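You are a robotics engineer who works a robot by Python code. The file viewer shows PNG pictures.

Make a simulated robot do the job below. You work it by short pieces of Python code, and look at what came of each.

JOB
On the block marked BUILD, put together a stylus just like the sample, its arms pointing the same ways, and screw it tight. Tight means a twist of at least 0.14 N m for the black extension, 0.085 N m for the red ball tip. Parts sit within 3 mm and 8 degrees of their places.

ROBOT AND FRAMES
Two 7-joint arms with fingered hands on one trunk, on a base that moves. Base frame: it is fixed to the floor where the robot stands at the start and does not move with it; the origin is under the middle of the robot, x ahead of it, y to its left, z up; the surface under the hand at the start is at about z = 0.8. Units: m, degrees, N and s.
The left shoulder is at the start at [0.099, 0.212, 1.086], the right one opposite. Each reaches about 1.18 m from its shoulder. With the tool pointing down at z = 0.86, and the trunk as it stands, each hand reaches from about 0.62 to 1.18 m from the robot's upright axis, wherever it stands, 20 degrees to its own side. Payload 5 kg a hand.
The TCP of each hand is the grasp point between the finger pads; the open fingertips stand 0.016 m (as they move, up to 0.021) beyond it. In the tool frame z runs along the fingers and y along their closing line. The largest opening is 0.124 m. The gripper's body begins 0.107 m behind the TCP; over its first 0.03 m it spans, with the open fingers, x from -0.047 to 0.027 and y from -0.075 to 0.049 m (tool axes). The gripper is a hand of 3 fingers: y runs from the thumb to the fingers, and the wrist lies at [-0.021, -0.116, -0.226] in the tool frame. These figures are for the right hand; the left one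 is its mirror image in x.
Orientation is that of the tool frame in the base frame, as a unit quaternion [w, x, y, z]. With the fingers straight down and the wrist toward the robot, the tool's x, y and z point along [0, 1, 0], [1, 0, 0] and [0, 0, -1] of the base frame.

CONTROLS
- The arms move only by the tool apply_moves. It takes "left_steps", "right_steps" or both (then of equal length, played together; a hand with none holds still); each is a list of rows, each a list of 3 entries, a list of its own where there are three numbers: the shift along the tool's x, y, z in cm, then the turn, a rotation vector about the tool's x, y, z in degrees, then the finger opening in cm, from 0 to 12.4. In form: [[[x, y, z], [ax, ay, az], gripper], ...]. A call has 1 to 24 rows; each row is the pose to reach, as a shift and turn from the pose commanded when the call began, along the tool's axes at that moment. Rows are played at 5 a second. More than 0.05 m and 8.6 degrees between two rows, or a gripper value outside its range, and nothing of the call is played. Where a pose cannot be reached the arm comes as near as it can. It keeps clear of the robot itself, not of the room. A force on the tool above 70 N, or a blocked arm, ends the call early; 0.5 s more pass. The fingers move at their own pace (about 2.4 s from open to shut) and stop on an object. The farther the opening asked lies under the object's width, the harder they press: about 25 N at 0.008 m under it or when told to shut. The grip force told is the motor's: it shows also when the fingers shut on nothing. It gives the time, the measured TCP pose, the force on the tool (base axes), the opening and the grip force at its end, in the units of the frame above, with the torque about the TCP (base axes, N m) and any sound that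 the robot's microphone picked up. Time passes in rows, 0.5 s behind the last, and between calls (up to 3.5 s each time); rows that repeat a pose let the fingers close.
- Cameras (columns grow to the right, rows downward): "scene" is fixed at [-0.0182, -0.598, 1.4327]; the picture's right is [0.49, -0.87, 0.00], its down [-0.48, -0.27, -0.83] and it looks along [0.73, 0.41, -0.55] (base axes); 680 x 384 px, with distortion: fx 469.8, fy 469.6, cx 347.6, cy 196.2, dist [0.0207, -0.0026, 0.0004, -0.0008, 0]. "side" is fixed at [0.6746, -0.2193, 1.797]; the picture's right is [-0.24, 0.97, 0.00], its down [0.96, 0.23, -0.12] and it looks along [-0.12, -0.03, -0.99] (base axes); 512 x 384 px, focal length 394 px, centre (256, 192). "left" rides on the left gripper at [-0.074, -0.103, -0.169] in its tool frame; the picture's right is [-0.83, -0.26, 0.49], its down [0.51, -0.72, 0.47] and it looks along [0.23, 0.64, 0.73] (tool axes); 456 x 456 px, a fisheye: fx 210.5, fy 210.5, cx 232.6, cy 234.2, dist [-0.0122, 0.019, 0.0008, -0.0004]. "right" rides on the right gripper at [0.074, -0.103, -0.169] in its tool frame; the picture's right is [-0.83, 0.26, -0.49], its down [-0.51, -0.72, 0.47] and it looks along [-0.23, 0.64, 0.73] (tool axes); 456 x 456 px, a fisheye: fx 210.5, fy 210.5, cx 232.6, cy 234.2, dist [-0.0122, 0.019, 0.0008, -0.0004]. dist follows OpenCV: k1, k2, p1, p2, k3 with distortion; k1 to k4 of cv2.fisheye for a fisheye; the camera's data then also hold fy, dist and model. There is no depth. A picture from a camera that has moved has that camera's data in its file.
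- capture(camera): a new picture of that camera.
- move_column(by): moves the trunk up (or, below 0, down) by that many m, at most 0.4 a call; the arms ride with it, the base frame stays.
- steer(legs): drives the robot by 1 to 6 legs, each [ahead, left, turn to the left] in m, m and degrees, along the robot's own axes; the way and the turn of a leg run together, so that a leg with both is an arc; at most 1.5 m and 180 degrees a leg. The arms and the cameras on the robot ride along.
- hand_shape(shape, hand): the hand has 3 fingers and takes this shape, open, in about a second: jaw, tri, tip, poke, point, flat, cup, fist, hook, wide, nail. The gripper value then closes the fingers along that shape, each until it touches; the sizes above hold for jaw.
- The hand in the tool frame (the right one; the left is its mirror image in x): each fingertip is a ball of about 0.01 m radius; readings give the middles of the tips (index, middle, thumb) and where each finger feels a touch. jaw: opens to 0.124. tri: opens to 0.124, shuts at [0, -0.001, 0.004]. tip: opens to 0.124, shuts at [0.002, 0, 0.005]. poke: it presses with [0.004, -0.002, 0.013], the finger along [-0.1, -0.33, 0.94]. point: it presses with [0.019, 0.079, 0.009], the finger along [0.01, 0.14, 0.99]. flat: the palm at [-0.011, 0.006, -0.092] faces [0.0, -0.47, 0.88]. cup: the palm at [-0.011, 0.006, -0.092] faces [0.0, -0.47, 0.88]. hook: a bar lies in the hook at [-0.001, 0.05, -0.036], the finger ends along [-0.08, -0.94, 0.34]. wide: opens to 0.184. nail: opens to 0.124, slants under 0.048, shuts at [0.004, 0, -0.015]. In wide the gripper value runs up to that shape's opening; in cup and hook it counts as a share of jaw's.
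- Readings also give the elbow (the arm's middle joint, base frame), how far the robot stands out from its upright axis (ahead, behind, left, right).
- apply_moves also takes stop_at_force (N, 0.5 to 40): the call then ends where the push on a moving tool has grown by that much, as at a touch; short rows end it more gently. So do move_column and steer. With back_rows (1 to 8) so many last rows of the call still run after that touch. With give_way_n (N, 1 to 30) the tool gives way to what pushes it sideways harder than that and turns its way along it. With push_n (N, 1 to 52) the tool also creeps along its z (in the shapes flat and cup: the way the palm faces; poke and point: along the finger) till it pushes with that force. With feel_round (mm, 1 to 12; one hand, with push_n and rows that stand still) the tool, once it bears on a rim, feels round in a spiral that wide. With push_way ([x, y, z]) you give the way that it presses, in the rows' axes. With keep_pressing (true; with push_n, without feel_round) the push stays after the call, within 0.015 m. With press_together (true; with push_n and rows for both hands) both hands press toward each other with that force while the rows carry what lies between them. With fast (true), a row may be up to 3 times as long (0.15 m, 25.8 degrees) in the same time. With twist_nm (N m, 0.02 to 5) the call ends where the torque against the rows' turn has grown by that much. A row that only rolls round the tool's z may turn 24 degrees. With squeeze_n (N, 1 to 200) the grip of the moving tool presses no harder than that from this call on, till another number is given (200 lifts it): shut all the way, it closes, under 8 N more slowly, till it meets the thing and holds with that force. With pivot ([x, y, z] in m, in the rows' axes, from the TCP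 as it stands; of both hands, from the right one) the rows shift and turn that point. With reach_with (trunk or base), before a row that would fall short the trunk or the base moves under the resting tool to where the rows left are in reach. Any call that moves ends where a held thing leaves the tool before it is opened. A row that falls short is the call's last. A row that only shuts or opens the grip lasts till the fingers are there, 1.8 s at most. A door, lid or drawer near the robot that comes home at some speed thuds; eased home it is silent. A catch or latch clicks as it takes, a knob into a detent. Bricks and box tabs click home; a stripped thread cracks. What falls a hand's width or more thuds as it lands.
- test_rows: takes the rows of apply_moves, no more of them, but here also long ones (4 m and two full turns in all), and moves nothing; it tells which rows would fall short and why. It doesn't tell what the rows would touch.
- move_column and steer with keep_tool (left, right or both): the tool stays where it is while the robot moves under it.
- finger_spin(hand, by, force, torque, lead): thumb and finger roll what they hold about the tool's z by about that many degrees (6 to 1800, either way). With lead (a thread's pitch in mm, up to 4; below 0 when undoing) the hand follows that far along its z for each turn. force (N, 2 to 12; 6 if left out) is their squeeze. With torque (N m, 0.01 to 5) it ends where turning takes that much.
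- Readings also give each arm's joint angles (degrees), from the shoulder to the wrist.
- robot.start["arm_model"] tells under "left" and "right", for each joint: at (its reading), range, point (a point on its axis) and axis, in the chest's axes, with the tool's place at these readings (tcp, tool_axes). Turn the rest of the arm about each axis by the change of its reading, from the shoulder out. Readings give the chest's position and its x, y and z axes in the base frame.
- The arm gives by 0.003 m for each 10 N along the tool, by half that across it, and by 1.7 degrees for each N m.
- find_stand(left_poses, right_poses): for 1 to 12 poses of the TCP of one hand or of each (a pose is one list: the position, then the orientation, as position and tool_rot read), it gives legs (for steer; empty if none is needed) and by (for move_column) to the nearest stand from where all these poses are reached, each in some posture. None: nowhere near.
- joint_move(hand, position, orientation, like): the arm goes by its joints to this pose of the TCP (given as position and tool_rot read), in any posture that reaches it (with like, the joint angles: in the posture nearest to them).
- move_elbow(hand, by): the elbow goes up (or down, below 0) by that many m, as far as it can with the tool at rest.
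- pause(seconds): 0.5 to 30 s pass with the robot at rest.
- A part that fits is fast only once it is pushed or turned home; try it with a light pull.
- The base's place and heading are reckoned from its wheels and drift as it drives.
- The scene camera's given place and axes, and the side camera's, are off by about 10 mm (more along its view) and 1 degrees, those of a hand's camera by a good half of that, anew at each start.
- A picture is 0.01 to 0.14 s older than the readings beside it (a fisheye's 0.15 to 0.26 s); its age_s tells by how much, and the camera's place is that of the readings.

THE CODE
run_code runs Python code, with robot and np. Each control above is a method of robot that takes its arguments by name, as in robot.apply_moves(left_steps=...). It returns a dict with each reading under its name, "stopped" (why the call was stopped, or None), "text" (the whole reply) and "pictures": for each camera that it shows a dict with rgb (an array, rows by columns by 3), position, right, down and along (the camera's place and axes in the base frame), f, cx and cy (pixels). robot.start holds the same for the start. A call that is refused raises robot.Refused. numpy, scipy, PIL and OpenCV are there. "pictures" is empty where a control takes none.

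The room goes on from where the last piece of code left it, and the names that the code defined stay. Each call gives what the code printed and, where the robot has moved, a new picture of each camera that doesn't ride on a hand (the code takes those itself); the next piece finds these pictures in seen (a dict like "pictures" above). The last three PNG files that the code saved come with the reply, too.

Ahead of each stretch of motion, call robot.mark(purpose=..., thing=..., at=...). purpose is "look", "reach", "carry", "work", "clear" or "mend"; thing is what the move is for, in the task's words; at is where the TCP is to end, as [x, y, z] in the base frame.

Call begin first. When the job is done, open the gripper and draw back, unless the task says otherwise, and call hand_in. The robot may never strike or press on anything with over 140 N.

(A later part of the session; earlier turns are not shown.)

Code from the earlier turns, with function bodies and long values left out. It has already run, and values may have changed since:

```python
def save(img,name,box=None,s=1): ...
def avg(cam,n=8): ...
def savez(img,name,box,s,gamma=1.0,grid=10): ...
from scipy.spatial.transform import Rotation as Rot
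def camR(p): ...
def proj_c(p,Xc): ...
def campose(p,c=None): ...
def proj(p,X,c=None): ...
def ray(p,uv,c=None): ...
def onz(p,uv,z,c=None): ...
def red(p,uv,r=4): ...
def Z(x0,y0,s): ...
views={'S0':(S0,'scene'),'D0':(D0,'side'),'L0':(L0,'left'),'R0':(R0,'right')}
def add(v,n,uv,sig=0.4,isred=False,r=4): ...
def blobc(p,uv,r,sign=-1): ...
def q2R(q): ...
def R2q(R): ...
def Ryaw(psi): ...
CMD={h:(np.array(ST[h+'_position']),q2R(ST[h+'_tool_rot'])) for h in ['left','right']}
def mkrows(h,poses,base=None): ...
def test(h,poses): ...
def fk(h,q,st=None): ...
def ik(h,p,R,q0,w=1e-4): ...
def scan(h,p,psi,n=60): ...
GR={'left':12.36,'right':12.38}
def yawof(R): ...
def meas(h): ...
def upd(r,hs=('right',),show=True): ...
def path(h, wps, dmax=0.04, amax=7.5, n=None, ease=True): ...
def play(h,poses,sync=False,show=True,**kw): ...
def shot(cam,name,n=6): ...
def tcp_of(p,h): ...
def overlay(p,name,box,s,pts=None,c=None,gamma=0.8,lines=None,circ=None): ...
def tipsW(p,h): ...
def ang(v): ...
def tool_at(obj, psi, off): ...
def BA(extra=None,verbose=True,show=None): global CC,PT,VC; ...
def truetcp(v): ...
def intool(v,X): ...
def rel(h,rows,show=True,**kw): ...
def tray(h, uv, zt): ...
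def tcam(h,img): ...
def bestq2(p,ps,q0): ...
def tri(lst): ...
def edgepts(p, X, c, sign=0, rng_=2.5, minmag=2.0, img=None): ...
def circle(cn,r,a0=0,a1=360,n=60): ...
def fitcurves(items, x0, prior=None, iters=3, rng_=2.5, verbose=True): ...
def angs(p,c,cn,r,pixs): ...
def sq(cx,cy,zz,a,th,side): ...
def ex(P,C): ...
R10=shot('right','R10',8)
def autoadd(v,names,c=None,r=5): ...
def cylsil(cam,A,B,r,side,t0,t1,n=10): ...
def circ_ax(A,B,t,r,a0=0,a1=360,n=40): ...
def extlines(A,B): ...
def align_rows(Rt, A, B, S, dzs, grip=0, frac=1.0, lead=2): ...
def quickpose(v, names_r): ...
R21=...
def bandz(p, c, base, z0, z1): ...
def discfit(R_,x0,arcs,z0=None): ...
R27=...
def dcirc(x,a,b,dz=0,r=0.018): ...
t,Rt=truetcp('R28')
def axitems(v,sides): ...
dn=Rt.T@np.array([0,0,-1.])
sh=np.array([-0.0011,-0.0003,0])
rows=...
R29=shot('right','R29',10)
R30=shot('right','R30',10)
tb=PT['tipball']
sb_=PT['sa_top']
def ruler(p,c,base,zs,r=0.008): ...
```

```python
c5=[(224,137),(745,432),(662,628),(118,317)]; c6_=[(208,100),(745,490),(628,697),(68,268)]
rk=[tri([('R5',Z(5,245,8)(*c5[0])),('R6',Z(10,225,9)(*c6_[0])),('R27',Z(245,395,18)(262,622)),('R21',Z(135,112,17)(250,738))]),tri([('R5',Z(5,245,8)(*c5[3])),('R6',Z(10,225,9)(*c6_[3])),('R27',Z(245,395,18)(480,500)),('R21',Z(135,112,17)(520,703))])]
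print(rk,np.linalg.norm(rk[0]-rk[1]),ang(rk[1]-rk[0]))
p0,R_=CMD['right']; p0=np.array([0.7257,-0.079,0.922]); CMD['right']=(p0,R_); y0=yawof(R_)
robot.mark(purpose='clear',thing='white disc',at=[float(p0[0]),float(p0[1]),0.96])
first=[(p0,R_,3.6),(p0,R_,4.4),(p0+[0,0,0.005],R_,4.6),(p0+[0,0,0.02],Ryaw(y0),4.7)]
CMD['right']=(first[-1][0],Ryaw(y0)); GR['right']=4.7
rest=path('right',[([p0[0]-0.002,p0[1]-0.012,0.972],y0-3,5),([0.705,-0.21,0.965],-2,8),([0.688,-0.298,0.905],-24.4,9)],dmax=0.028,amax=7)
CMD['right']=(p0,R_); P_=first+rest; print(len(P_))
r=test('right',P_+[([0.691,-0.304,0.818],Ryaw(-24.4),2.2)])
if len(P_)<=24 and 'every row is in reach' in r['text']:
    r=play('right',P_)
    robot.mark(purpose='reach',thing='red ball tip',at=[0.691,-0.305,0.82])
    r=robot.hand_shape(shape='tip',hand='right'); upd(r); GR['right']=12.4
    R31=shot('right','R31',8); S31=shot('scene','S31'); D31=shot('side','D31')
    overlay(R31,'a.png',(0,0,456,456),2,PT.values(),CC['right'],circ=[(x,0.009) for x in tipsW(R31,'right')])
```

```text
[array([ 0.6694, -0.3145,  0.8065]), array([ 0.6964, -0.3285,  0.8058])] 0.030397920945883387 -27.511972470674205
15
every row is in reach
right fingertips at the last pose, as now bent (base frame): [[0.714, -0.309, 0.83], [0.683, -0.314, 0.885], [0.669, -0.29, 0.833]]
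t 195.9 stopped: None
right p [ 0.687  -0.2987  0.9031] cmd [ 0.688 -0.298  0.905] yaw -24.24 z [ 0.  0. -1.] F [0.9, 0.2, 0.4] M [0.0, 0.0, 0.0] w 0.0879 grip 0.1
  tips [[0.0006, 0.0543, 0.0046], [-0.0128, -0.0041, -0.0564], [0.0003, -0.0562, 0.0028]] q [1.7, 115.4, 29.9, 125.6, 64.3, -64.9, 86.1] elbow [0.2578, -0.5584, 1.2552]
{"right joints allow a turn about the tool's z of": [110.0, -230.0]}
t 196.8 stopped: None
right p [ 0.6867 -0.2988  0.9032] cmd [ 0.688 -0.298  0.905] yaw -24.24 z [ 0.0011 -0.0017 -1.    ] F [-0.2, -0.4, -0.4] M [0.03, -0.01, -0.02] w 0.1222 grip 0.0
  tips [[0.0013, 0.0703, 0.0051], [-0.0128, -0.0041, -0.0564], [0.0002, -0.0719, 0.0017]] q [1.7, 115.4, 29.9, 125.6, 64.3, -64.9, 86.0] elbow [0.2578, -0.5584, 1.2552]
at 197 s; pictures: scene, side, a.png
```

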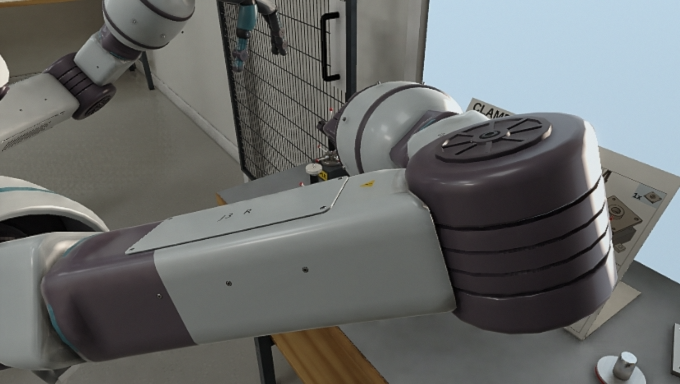

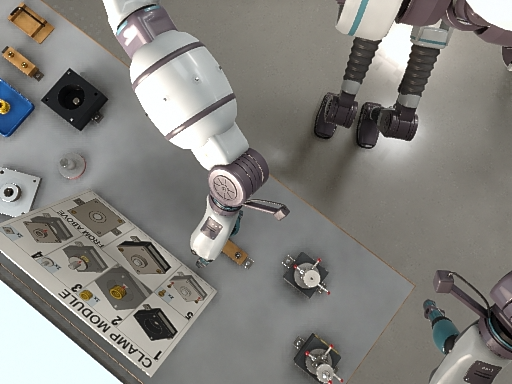

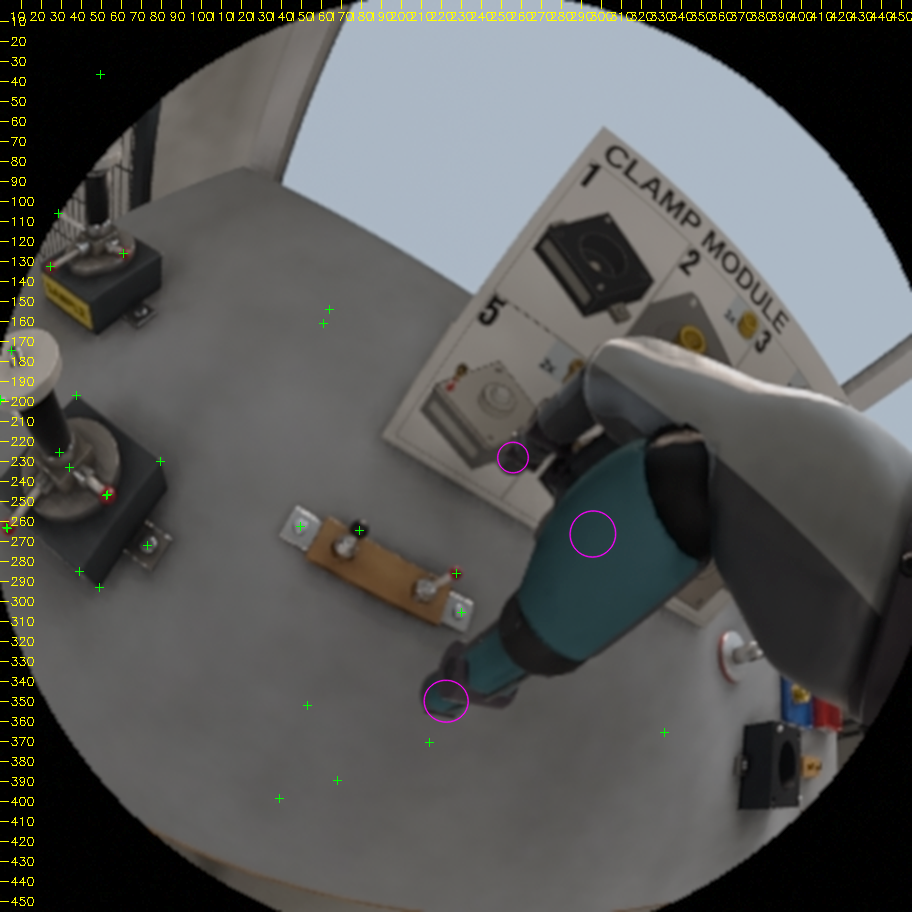

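```python
autoadd('R31',['tipball'],r=5); autoadd('R31',['b2_s'],r=6); autoadd('R31',['sa_s'],r=4)
add('R31','blk',blobc(R31,(179.5,264.3),6),0.4); add('R31','rk2',(150,262.3),0.6); add('R31','rk1',(230,305),0.7); add('R31','b_lug',(74,272),0.7)
BA(ex,show=('tip','blk'))
tb=PT['tipball']; t,Rt=truetcp('R31'); print(t,yawof(Rt),Rt[:,2],intool('R31',tb))
overlay(R31,'a.png',(195,272,245,317),18,[[tb[0],tb[1],z_] for z_ in np.arange(0.80,0.86,0.01)],VC['R31'],gamma=0.7,lines=[circle([tb[0],tb[1],z_],0.008) for z_ in (0.806,0.816)])
ax=np.array([0.7228,-0.0763,0])
overlay(R31,'b.png',(0,150,70,250),9,[],VC['R31'],gamma=0.7,lines=[circle(ax+[0,0,z_],0.018) for z_ in (0.921,0.928)])
overlay(S31,'c.png',(295,150,345,195),16,[],CC['scene'],gamma=0.7,lines=[circle(ax+[0,0,z_],0.018) for z_ in (0.921,0.928)])
```

```text
scene [-1.0197 -5.1034  5.6634] [ 0.535  -0.8406 -0.2255] sd [3.3 2.7 2.3]
side [  5.6869   5.3926 -10.0317] [0.6871 0.1531 0.204 ] sd [4.8 4.8 2.1]
left [ 6.7827 -1.0014 -0.2631] [ 0.0865  0.2221 -0.1756] sd [2.  2.1 1.9]
right [-5.269   0.548   8.5344] [-0.1397 -0.3836 -0.2392] sd [0.6 0.6 0.7]
  L0 [ 0.33 -0.06 -0.02] [ 0.02  0.04 -0.03]
  R0 [ 0.34  0.26 -0.52] [-0.06 -0.   -0.1 ]
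  R1 [-0.23 -0.02 -0.44] [-0.43  0.07 -0.13]
  R2 [1.49 0.08 0.92] [ 0.06  0.08 -0.1 ]
  R3 [-1.04  0.22  0.57] [-0.11 -0.17  0.02]
  R5 [ 0.4  -1.16 -0.98] [0.14 0.02 0.07]
  R6 [-0.6   0.92  0.31] [-0.09 -0.1  -0.05]
  R7 [-0.27  0.14  0.12] [ 0.02 -0.01  0.03]
  R9 [-1.31 -0.38  0.11] [0.07 0.05 0.06]
  R10 [-0.42 -0.44 -0.15] [ 0.02 -0.02  0.04]
  R12 [ 0.85 -0.1  -0.08] [0.12 0.21 0.04]
  R13 [-0.21 -0.59  0.65] [ 0.06 -0.05  0.01]
  R18 [-1.36  0.59  0.53] [-0.12 -0.03 -0.01]
  R17 [ 0.43  0.06 -0.19] [-0.02 -0.07  0.06]
  R21 [-0.15  0.3  -0.1 ] [ 0.07 -0.08 -0.01]
  R27 [-0.35 -0.37  0.35] [ 0.15 -0.1   0.07]
  R28 [ 0.34 -0.13  0.29] [0.07 0.02 0.02]
  R31 [ 0.67 -0.05 -0.9 ] [ 0.   -0.03 -0.08]
blk [ 0.7157 -0.249   0.8454] [0.5 0.5 0.9]
tipball [ 0.6913 -0.3038  0.856 ] [0.6 0.5 0.8]
resid D0 tipball [ 0.8447 -0.0083]
resid R0 tipball [ 1.0562 -0.5272]
resid R3 st_s [ 0.2376 -0.6552]
[ 0.6857 -0.2974  0.9034] -24.090165100806953 [-0.0003 -0.0015 -1.    ] [-0.0035  0.0077  0.0474]
at 197 s; pictures: a.png, b.png, c.png
```

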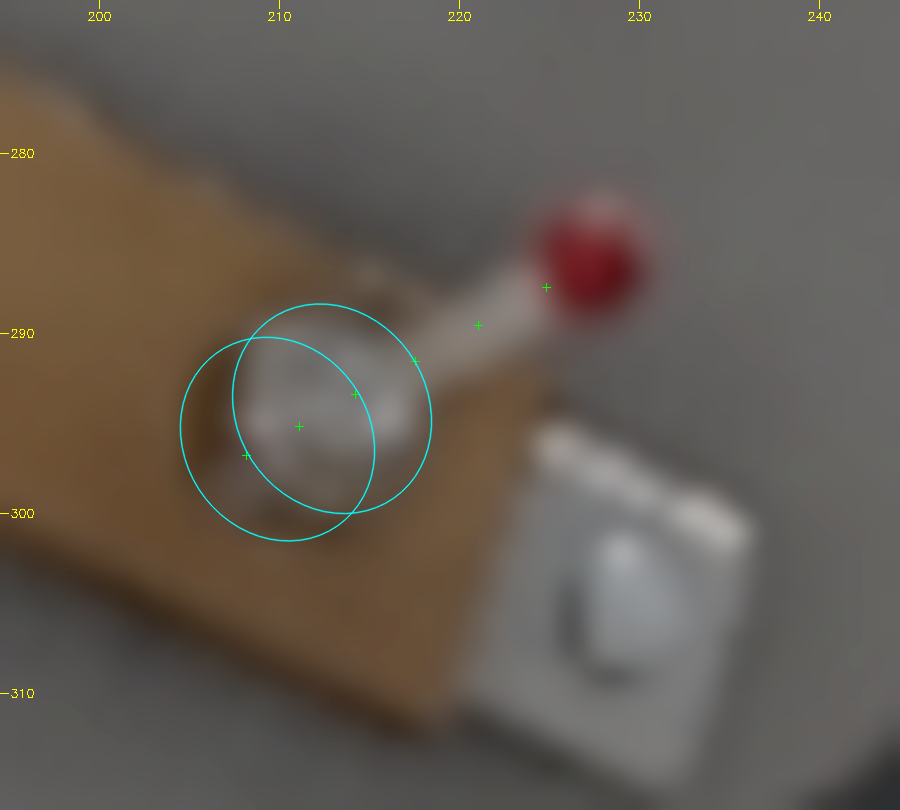

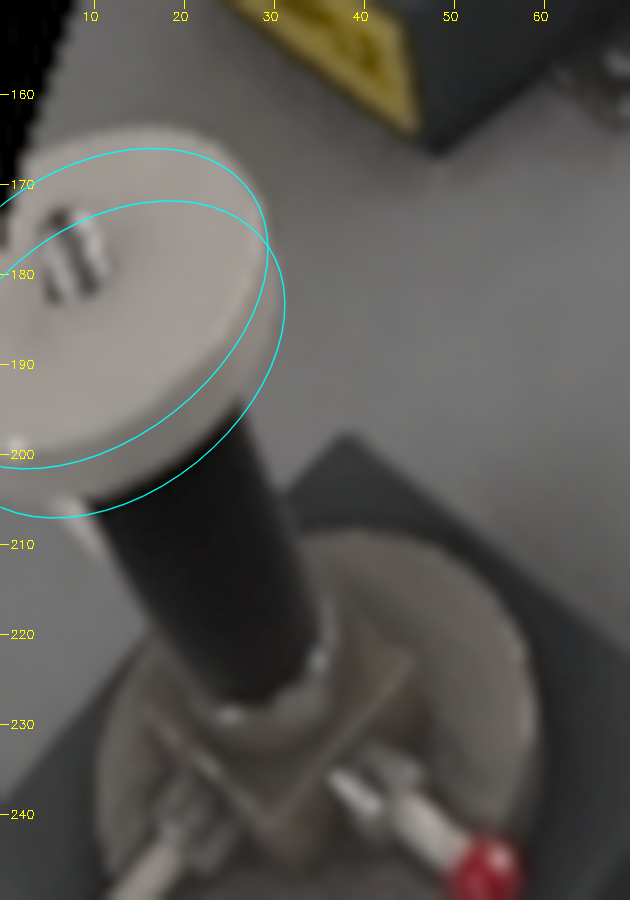

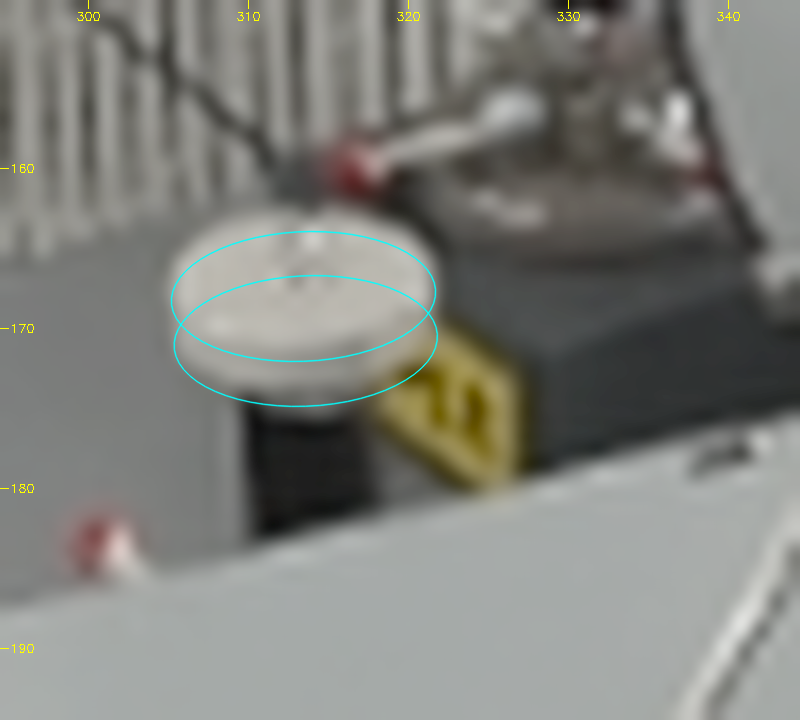

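```python
sx_=np.array([PT['sa_top'][0],PT['sa_top'][1],0])
for v,nm,s,hw in [('R5','a.png',14,30),('R10','b.png',16,26),('R9','c.png',16,26)]:
    p=views[v][0]; u=proj(p,sx_+[0,0,0.927],VC[v])[0]; x0,y0=int(u[0])-hw,int(u[1])-hw
    overlay(p,nm,(x0,y0,x0+2*hw,min(456,y0+2*hw)),s,[],VC[v],gamma=0.7,lines=[circle(sx_+[0,0,z_],0.018) for z_ in (0.9235,0.9305)]+[circle(sx_+[0,0,z_],0.008) for z_ in (0.9305,0.9455)])
```

```text
at 197 s; pictures: a.png, b.png, c.png
```

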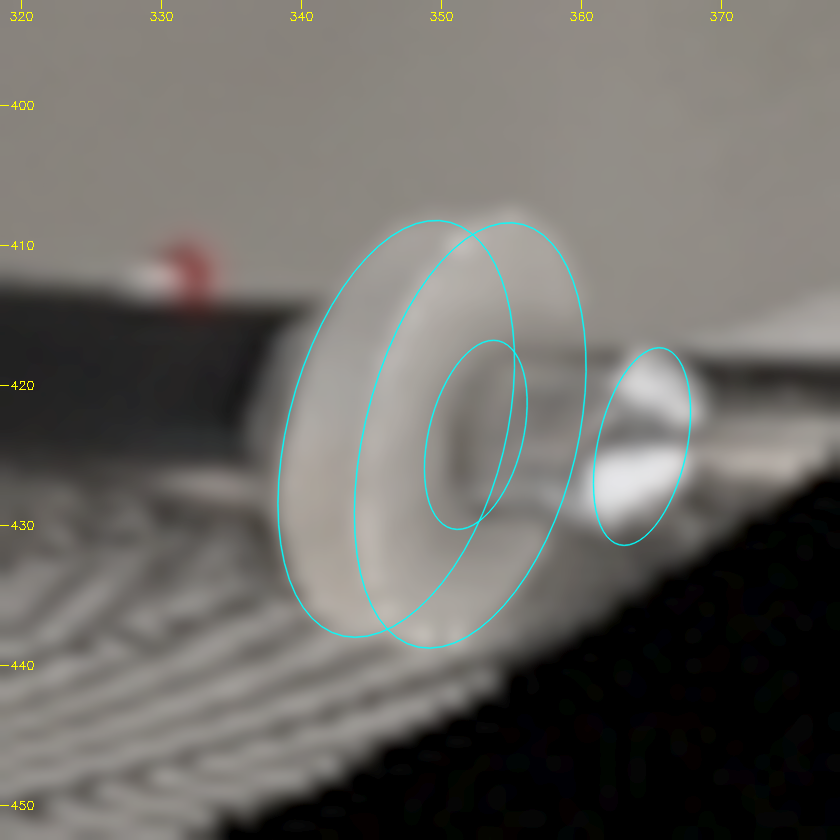

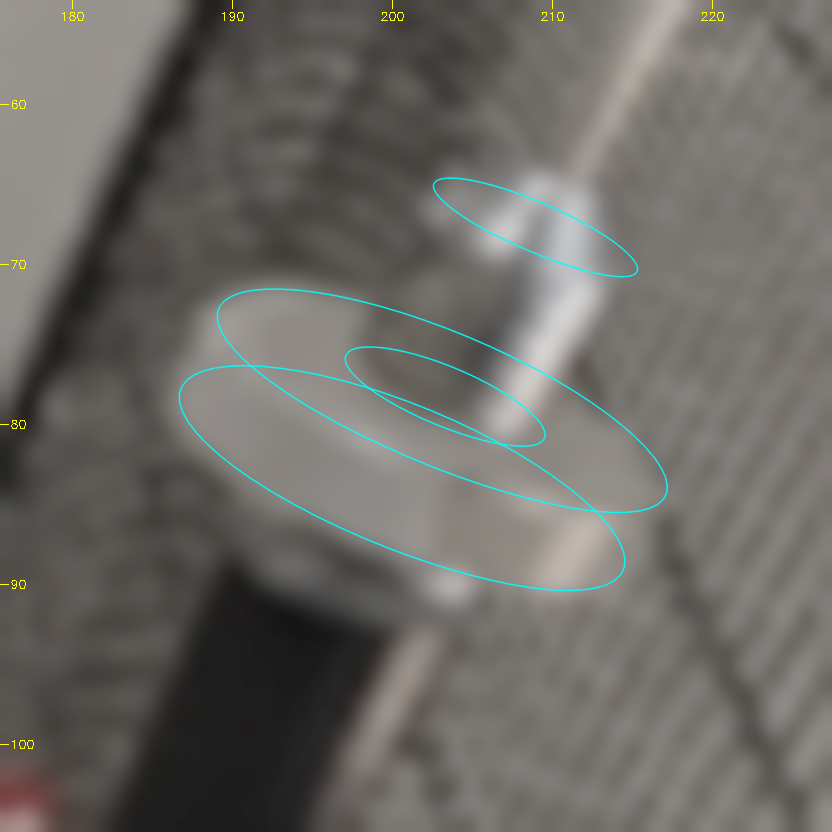

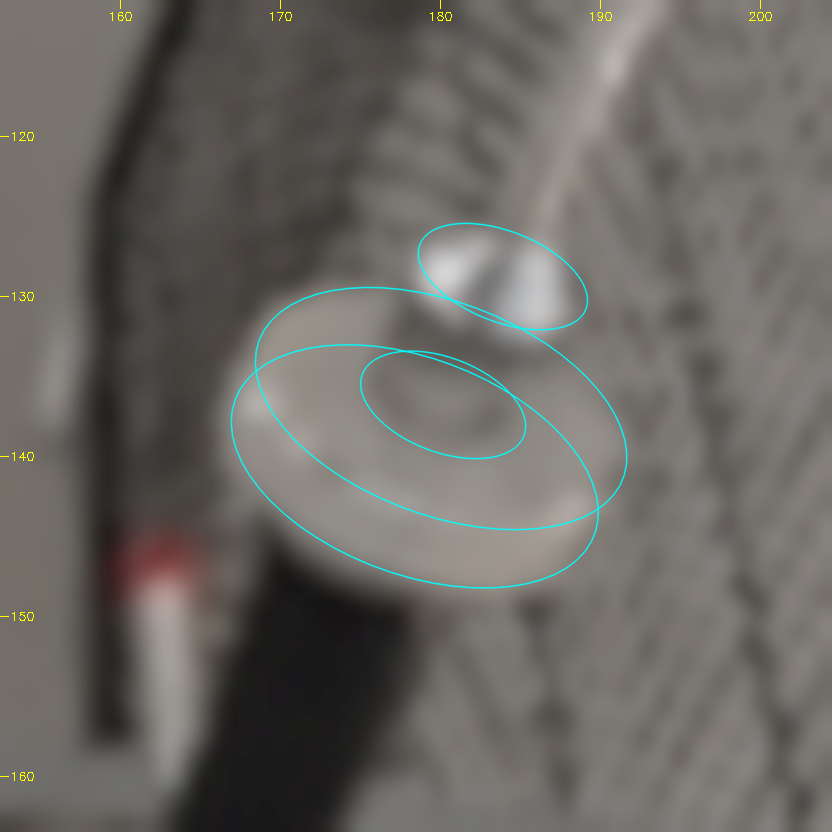

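```python
CMD['right']=(0.5*(t+meas('right')[0]),Rot.from_matrix([Rt,meas('right')[1]]).mean().as_matrix())
g=tool_at([0.6912,-0.3039,0.82],-24.4,[0.0015,0.0003,0])
P_=path('right',[([g[0],g[1],0.882],-24.4,7.0),([g[0],g[1],0.858],-24.4,3.6),([g[0],g[1],0.838],-24.4,2.3)],dmax=0.008); P_=P_+[P_[-1]]; print(len(P_))
r=play('right',P_)
R32=shot('right','R32',8); print(tcp_of(R32,'right')[0])
overlay(R32,'a.png',(205,245,280,320),12,[[tb[0],tb[1],z_] for z_ in (0.806,0.8155,0.856)],CC['right'],gamma=0.7,lines=[circle([tb[0],tb[1],z_],0.0075) for z_ in (0.806,0.8155)],circ=[(x,0.008) for x in tipsW(R32,'right')])
```

```text
11
t 199.6 stopped: None
right p [ 0.6926 -0.3057  0.8361] cmd [ 0.6903 -0.3051  0.838 ] yaw -24.24 z [ 0.0011 -0.0017 -1.    ] F [-0.3, -0.4, 1.0] M [-0.01, -0.05, 0.0] w 0.0216 grip 0.0
  tips [[0.0025, 0.0211, 0.0051], [-0.0128, -0.0041, -0.0564], [0.0006, -0.022, 0.0042]] q [-5.4, 116.0, 28.3, 124.5, 56.4, -60.6, 91.3] elbow [0.2795, -0.5565, 1.2353]
{"right joints allow a turn about the tool's z of": [110.0, -240.0]}
[ 0.6934 -0.3038  0.8369]
at 200 s; pictures: scene, side, a.png
```

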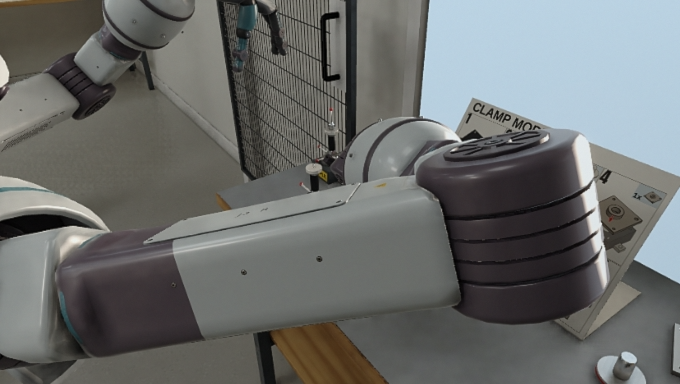

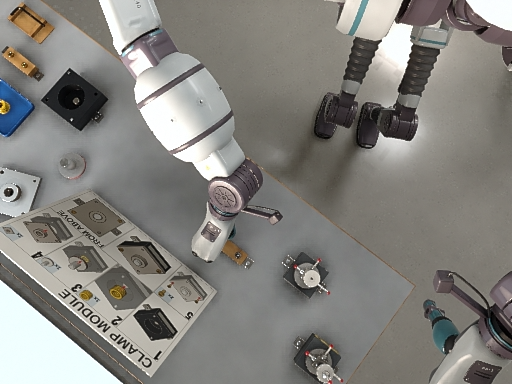

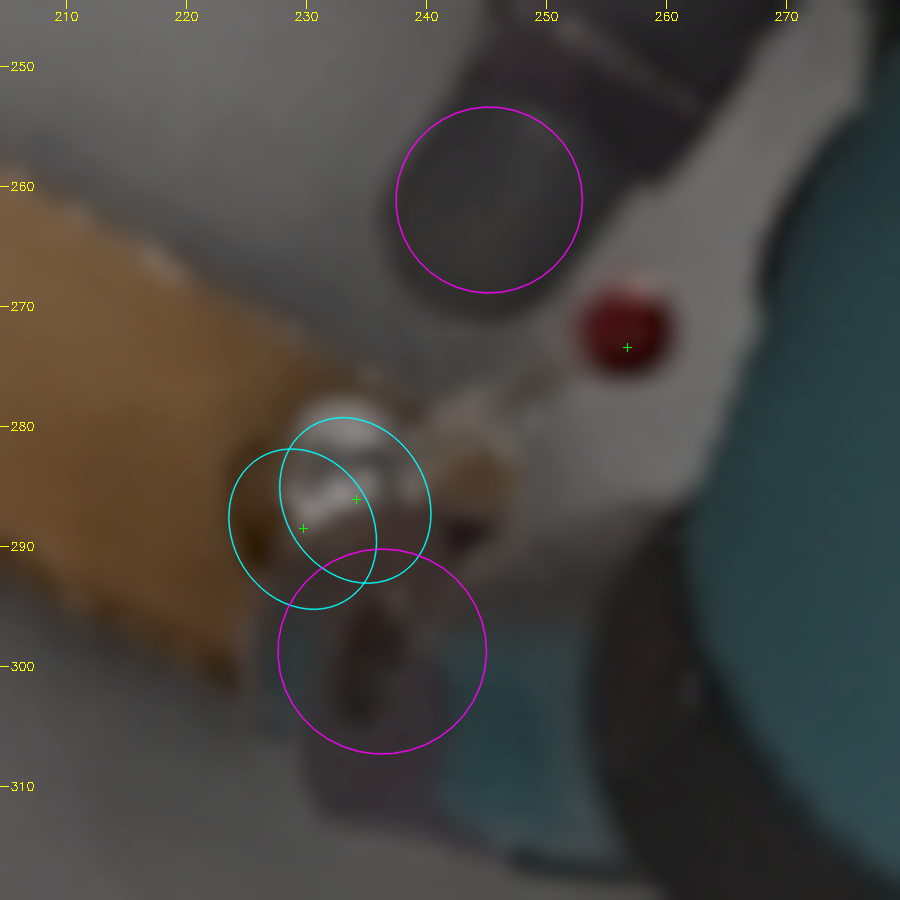

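```python
ub=red(R32,(256.7,272),7); bt=tray('right',ub,-0.0195); print(ub,bt)
sh=(bt[:2]-np.array([0.0013,0.0003]))*100; print(sh)
CMD['right']=(np.array([0.6925,-0.305,0.8365]),meas('right')[1])
rows=[[[float(sh[0]*min(1,i/2)),float(sh[1]*min(1,i/2)),z_],[0,0,0],2.3] for i,z_ in enumerate([0.3,0.6,0.9,1.1,1.3,1.45,1.6,1.7,1.8],1)]
r=rel('right',rows,stop_at_force=2.5)
R33=shot('right','R33',8); print(tcp_of(R33,'right')[0])
overlay(R33,'a.png',(205,245,280,320),12,[[tb[0],tb[1],z_] for z_ in (0.806,0.8155,0.856)],CC['right'],gamma=0.6,lines=[circle([tb[0],tb[1],z_],0.0075) for z_ in (0.806,0.8155)],circ=[(x,0.008) for x in tipsW(R33,'right')])
```

```text
[256.2248 271.3427] [ 0.0004 -0.0005 -0.0195]
[-0.0896 -0.084 ]
t 201.6 stopped: None
right p [ 0.6903 -0.3045  0.8211] cmd [ 0.6914 -0.3055  0.8185] yaw -24.24 z [ 0.0011 -0.0017 -1.    ] F [0.1, 0.7, 2.3] M [0.0, -0.01, 0.02] w 0.0216 grip 0.2
  tips [[0.0025, 0.0211, 0.0051], [-0.0128, -0.0041, -0.0564], [-0.0004, -0.0227, 0.0041]] q [-7.4, 116.1, 28.0, 124.5, 54.2, -59.8, 93.0] elbow [0.2856, -0.5516, 1.2308]
{'right_touch': [[0.001, 0.0142, 0.0122], None, [-0.0006, -0.0174, 0.0121]], "right joints allow a turn about the tool's z of": [110.0, -50.0]}
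[ 0.6915 -0.3044  0.8198]
at 202 s; pictures: scene, side, a.png
```

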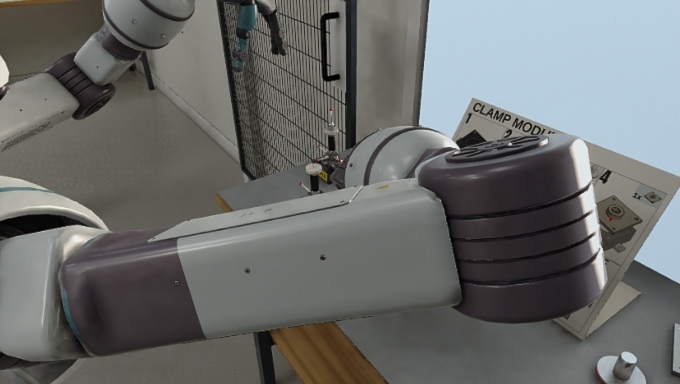

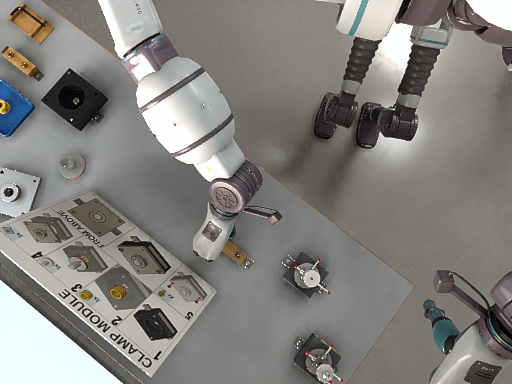

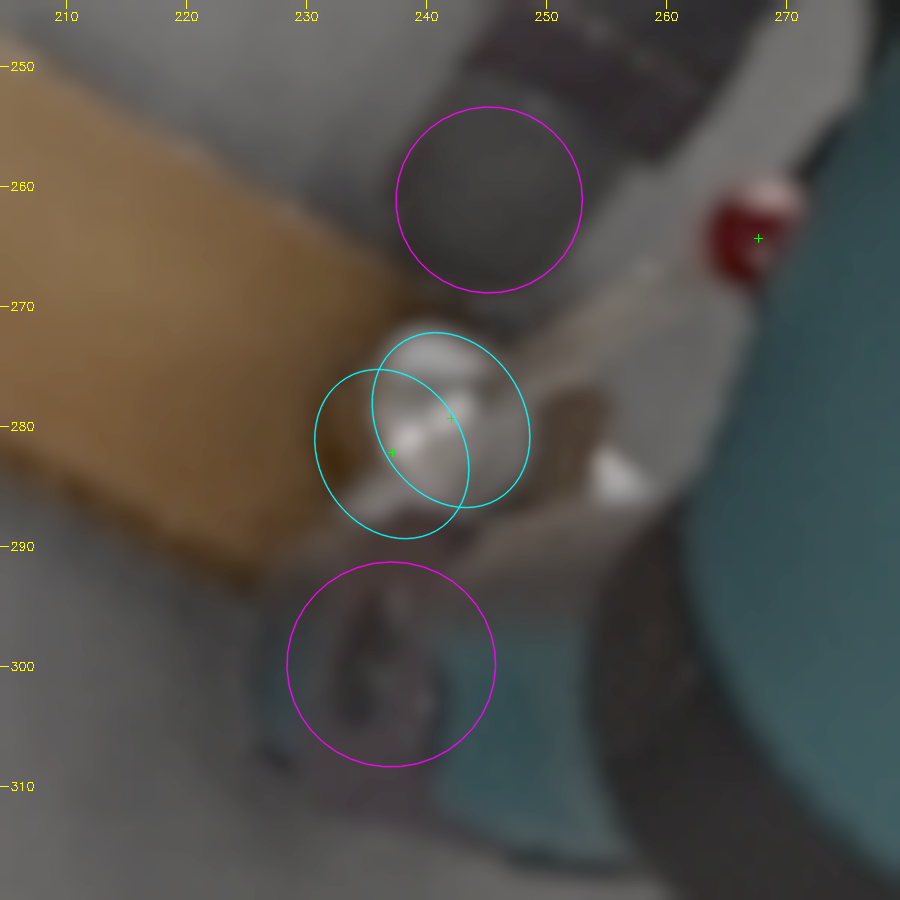

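```python
rows=[[[0,0,-0.15],[0,0,0],2.0],[[0,0,-0.22],[0,0,0],0.0],[[0,0,-0.22],[0,0,0],0.0],[[0,0,-0.22],[0,0,0],0.0]]
r=rel('right',rows,squeeze_n=8)
R34=shot('right','R34',8); print(tcp_of(R34,'right')[0])
overlay(R34,'a.png',(205,245,280,320),12,[[tb[0],tb[1],z_] for z_ in (0.806,0.8155,0.856)],CC['right'],gamma=0.6,lines=[circle([tb[0],tb[1],z_],0.0075) for z_ in (0.806,0.8155)],circ=[(x,0.008) for x in tipsW(R34,'right')])
```

```text
t 202.9 stopped: None
right p [ 0.6916 -0.3059  0.8229] cmd [ 0.6914 -0.3055  0.8207] yaw -24.24 z [ 0.0022 -0.0034 -1.    ] F [1.1, 0.3, 0.9] M [-0.01, -0.04, 0.04] w 0.016 grip 7.8
  tips [[0.003, 0.0152, 0.0037], [-0.013, -0.004, -0.0668], [-0.0002, -0.0151, 0.0038]] q [-7.1, 116.1, 28.0, 124.5, 54.4, -59.9, 92.9] elbow [0.2842, -0.5562, 1.2311]
{'left_mean force': [0.17, 0.11, -0.06], 'right_mean force': [0.02, -0.13, 1.07], 'right_touch': [[-0.0011, 0.0119, 0.009], None, [-0.0032, -0.0103, 0.0086]], "right joints allow a turn about the tool's z of": [110.0, -240.0]}
[ 0.6921 -0.3045  0.8218]
at 203 s; pictures: scene, side, a.png
```

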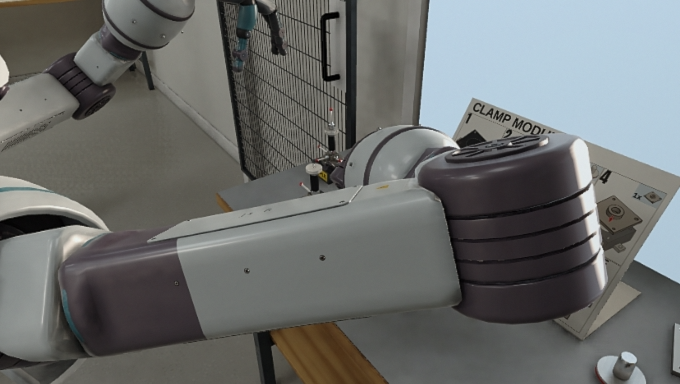

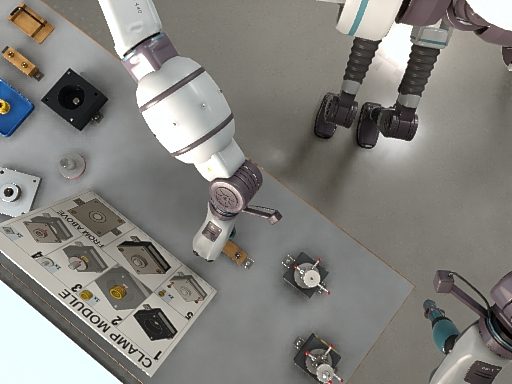

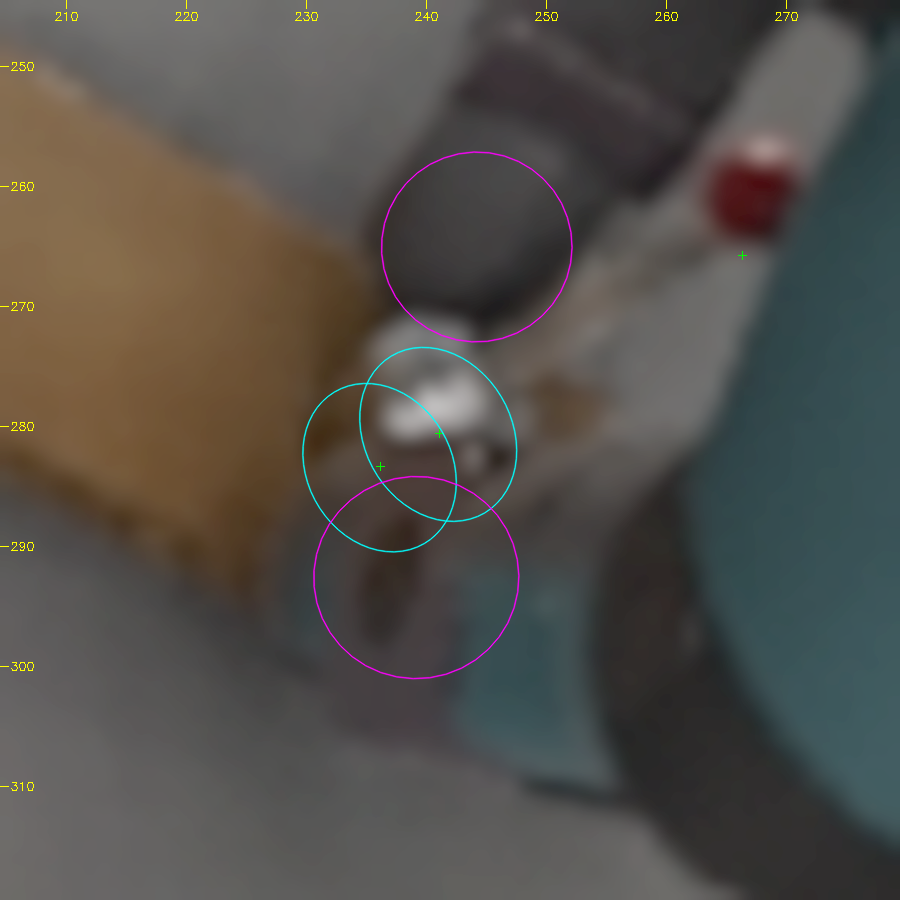

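```python
robot.mark(purpose='carry',thing='red ball tip',at=[0.723,-0.077,0.953])
r=rel('right',[[[0,0,z_],[0,0,0],0.0] for z_ in (-0.25,-0.55,-0.9,-1.3,-1.6,-1.7)],stop_at_force=6); CMD['right']=meas('right')
R35=shot('right','R35',10); print(tcp_of(R35,'right')[0])
def tiplines(Bt,Ball):
    Bt=np.array(Bt);Ball=np.array(Ball);Lh=np.linalg.norm(Ball-Bt)
    return [circ_ax(Bt,Ball,0,.0072),circ_ax(Bt,Ball,0.013/Lh,.0072),[Bt,Ball]]
overlay(tcam('right',R35['rgb']),'a.png',(215,245,280,305),15,[],CC['right'],gamma=0.6)
```

```text
t 204.4 stopped: None
right p [ 0.6909 -0.3063  0.8382] cmd [ 0.6914 -0.3055  0.8377] yaw -24.24 z [ 0.0011 -0.0017 -1.    ] F [0.3, -0.6, -0.5] M [0.03, -0.01, 0.01] w 0.011 grip 3.4
  tips [[0.0035, 0.0151, 0.0051], [-0.013, -0.004, -0.0668], [-0.0002, -0.0151, 0.0038]] q [-6.4, 114.9, 29.5, 124.7, 56.1, -61.5, 90.7] elbow [0.275, -0.5588, 1.2326]
{'right_touch': [[0.001, 0.0084, 0.005], None, [-0.0002, -0.0066, 0.0046]], "right joints allow a turn about the tool's z of": [110.0, -240.0]}
[ 0.69   -0.3056  0.84  ]
at 204 s; pictures: scene, side, a.png
```

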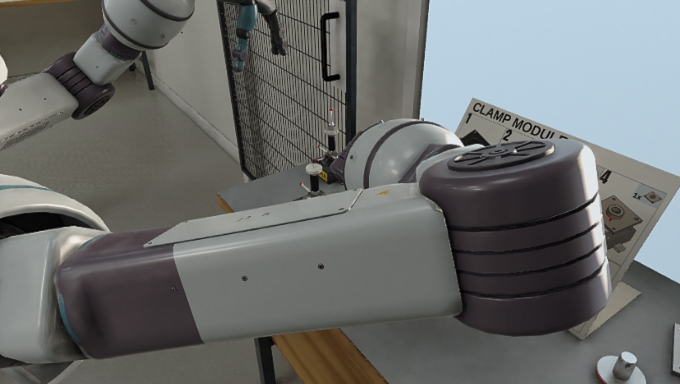

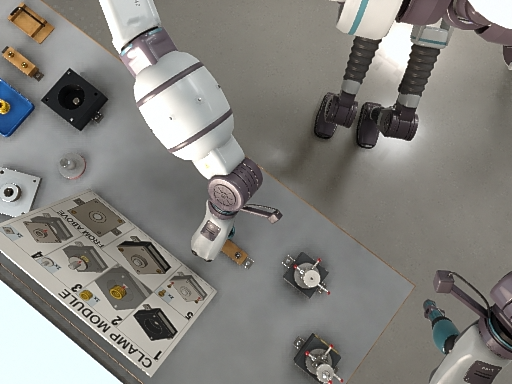

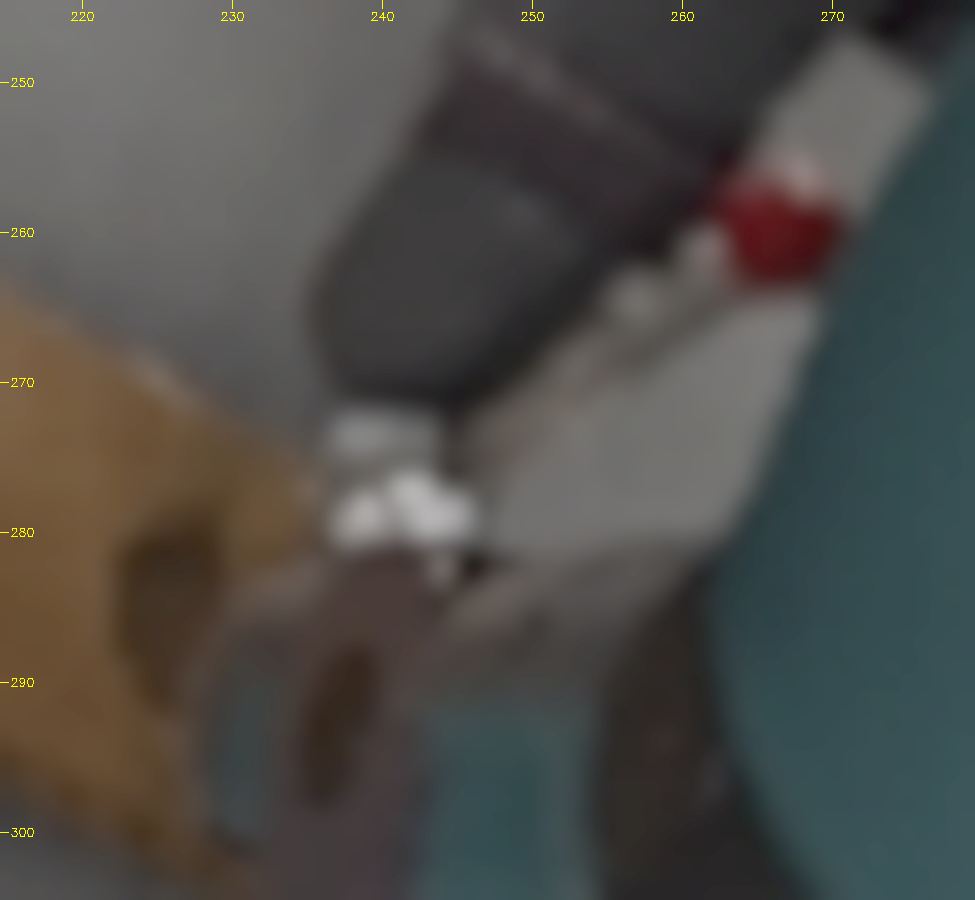

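```python
ub=red(R35,(266.3,260),7); bt=tray('right',ub,-0.035); print(ub,bt)
axw=np.array([0.7228,-0.0763,0.9375])
g=tool_at(axw,70,[0.0005,0.0,0])
CMD['right']=(np.array([0.6905,-0.306,0.839]),meas('right')[1])
P_=path('right',[([0.691,-0.302,0.875],-22,0),([0.699,-0.245,0.95],8,0),([0.716,-0.125,0.985],55,0),([g[0],g[1],0.969],70,0)],dmax=0.022,amax=7); P_.append(P_[-1]); print(len(P_))
r=test('right',P_)
if 'every row is in reach' in r['text']:
    r=play('right',P_,squeeze_n=8)
    R36=shot('right','R36',10); S36=shot('scene','S36')
    overlay(R36,'a.png',(175,235,285,340),9,PT.values(),CC['right'],gamma=0.7)
    overlay(R36,'b.png',(0,0,456,456),2,PT.values(),CC['right'])
```

```text
[265.8607 259.4656] [ 0.0025  0.004  -0.035 ]
18
every row is in reach
right fingertips at the last pose, as now bent (base frame): [[0.727, -0.062, 0.965], [0.736, -0.085, 1.037], [0.72, -0.091, 0.967]]
t 208.4 stopped: None
right p [ 0.7255 -0.0782  0.9706] cmd [ 0.7233 -0.0765  0.969 ] yaw 69.72 z [-0.0029  0.0066 -1.    ] F [0.4, -0.2, 0.6] M [-0.01, 0.0, 0.01] w 0.0106 grip 3.7
  tips [[0.0035, 0.0151, 0.0051], [-0.0119, -0.0037, -0.0679], [0.0, -0.0141, 0.0039]] q [-19.7, 128.1, 57.5, 106.1, 127.9, -47.4, -31.7] elbow [0.3777, -0.4918, 1.2577]
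{'right_touch': [[0.0007, 0.0081, 0.0048], None, [0.0003, -0.0058, 0.0055]], "right joints allow a turn about the tool's z of": [150.0, -100.0]}
at 208 s; pictures: scene, side, a.png, b.png
```

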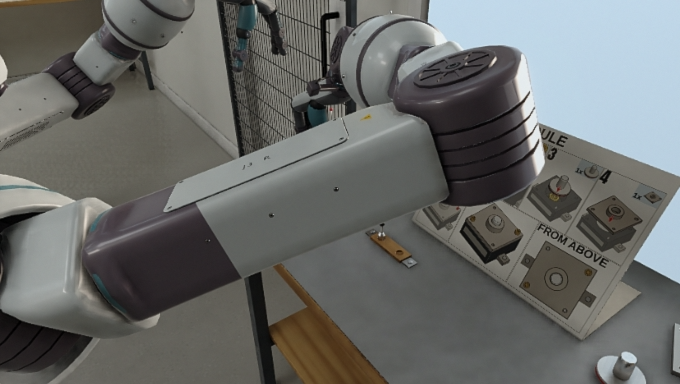

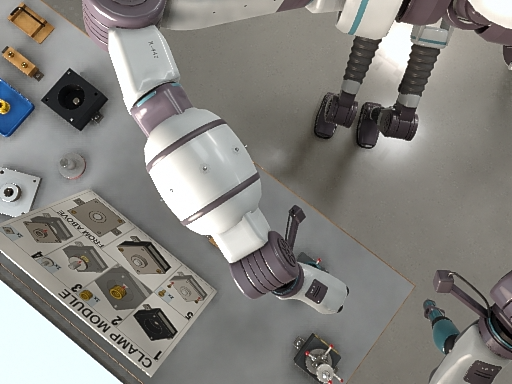

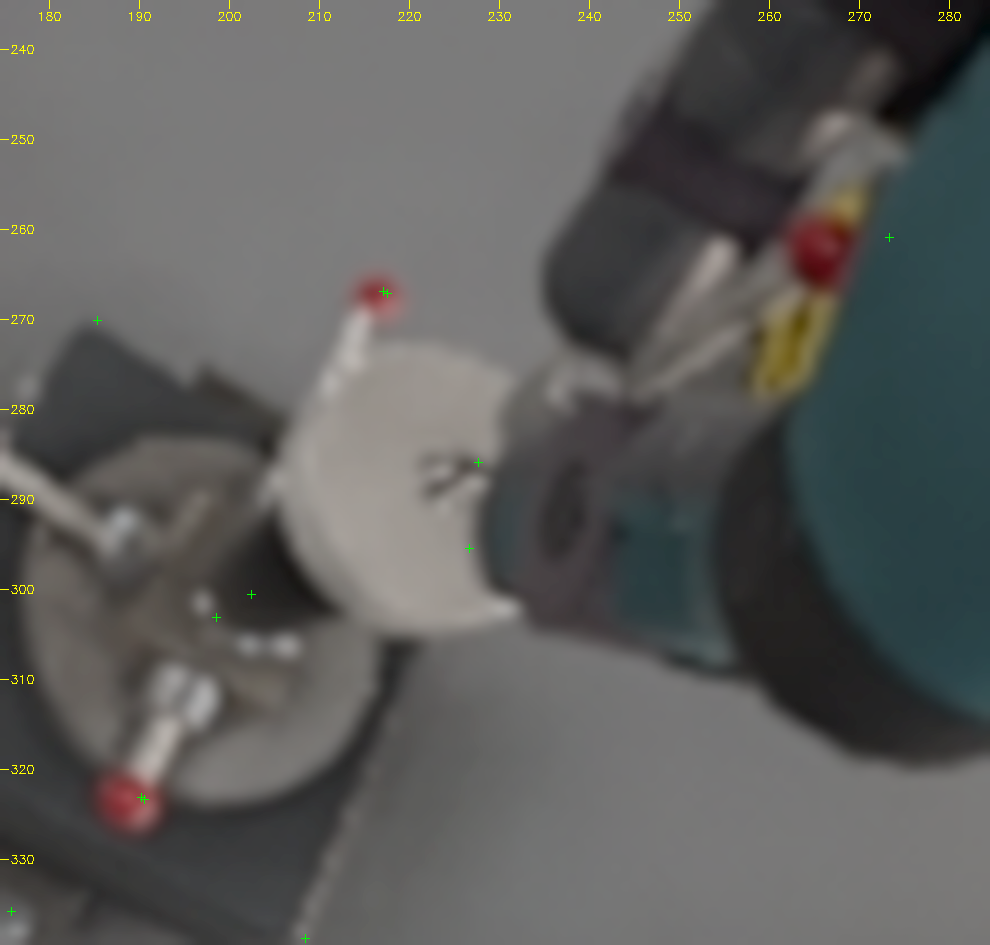

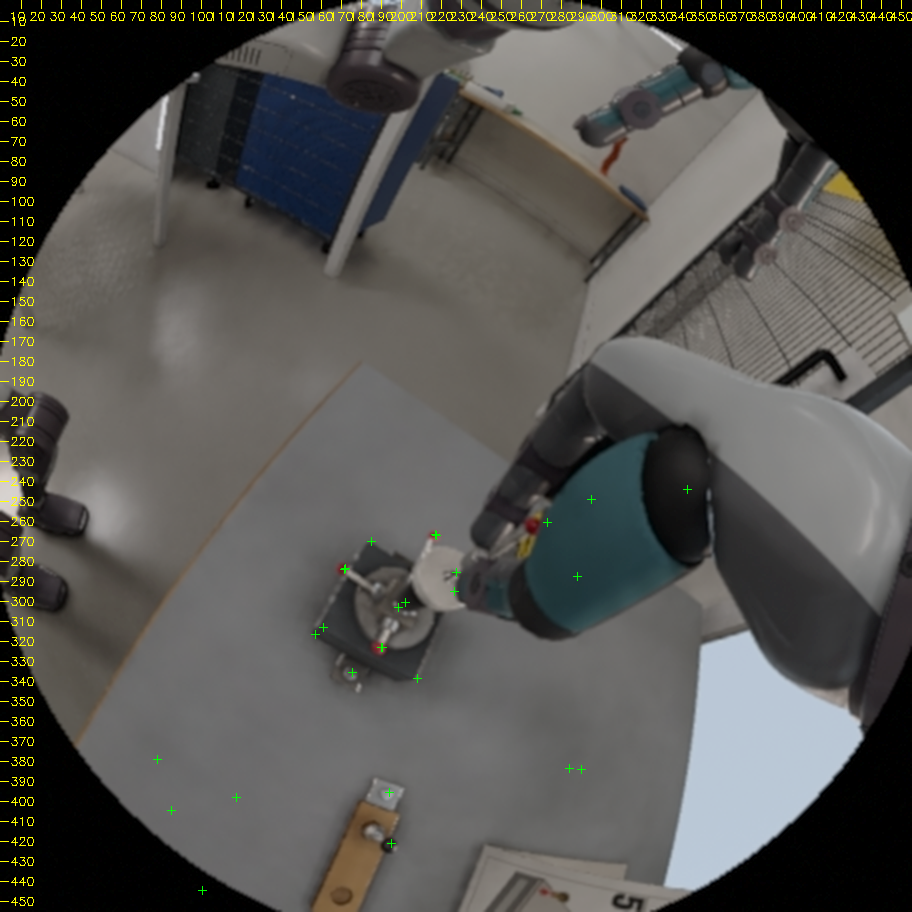

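```python
autoadd('R36',['b2_s','b2_m','b2_l'],r=6); z=Z(175,235,9)
add('R36','b_left',z(88,322),0.7); add('R36','rk2',(192.3,396.8),0.8); add('R36','b_lug',(174.3,336.3),0.7)
BA(ex,verbose=False)
t,Rt=truetcp('R36'); print(t,yawof(Rt),Rt[:,2])
c36=VC['R36']; cn=np.array([0.7228,-0.0763,0.9305])
print(angs(R36,c36,cn,0,[(231,276),(220,272.5),(210,278),(206,292),(212,302),(226,304.5)]))
ub=red(R36,(265.7,262),7); print(ub,tray('right',ub,-0.035))
ub=Z(175,235,9)(821,249)
Ball=tray('right',ub,-0.035); C0=np.array([0.0005,0.0011,0.0051]); a=(C0-Ball)/np.linalg.norm(C0-Ball); Bt=Ball+a*0.0535; print(Ball,Bt,np.degrees(a))
S_=intool('R36',axw); print('stud top',S_)
overlay(tcam('right',R36['rgb']),'a.png',(215,245,280,305),15,[S_],CC['right'],gamma=0.8,lines=tiplines(Bt,Ball)+[circ_ax(Bt,Ball,0.37,0.0025)],circ=[(Ball,0.004)])
overlay(R36,'b.png',(198,262,243,312),18,[],c36,gamma=0.8,lines=[circle(cn,0.018),circle(cn-[0,0,.007],0.018),circle(cn,0.0025),circle(axw,0.0025)])
```

```text
resid D0 tipball [ 0.8444 -0.0068]
resid R0 tipball [ 1.0591 -0.5287]
resid R3 st_s [ 0.2393 -0.6511]
[ 0.7256 -0.077   0.9704] 69.75606152082604 [-0.0019  0.0081 -1.    ]
[58, 102, 150, -161, -129, -82]
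[265.8359 262.0991] [ 0.0019  0.0016 -0.035 ]
[ 0.002   0.0015 -0.035 ] [-0.      0.001   0.0185] [-2.189  -0.5224 57.2516]
stud top [ 0.0027 -0.0005  0.0329]
at 208 s; pictures: a.png, b.png
```

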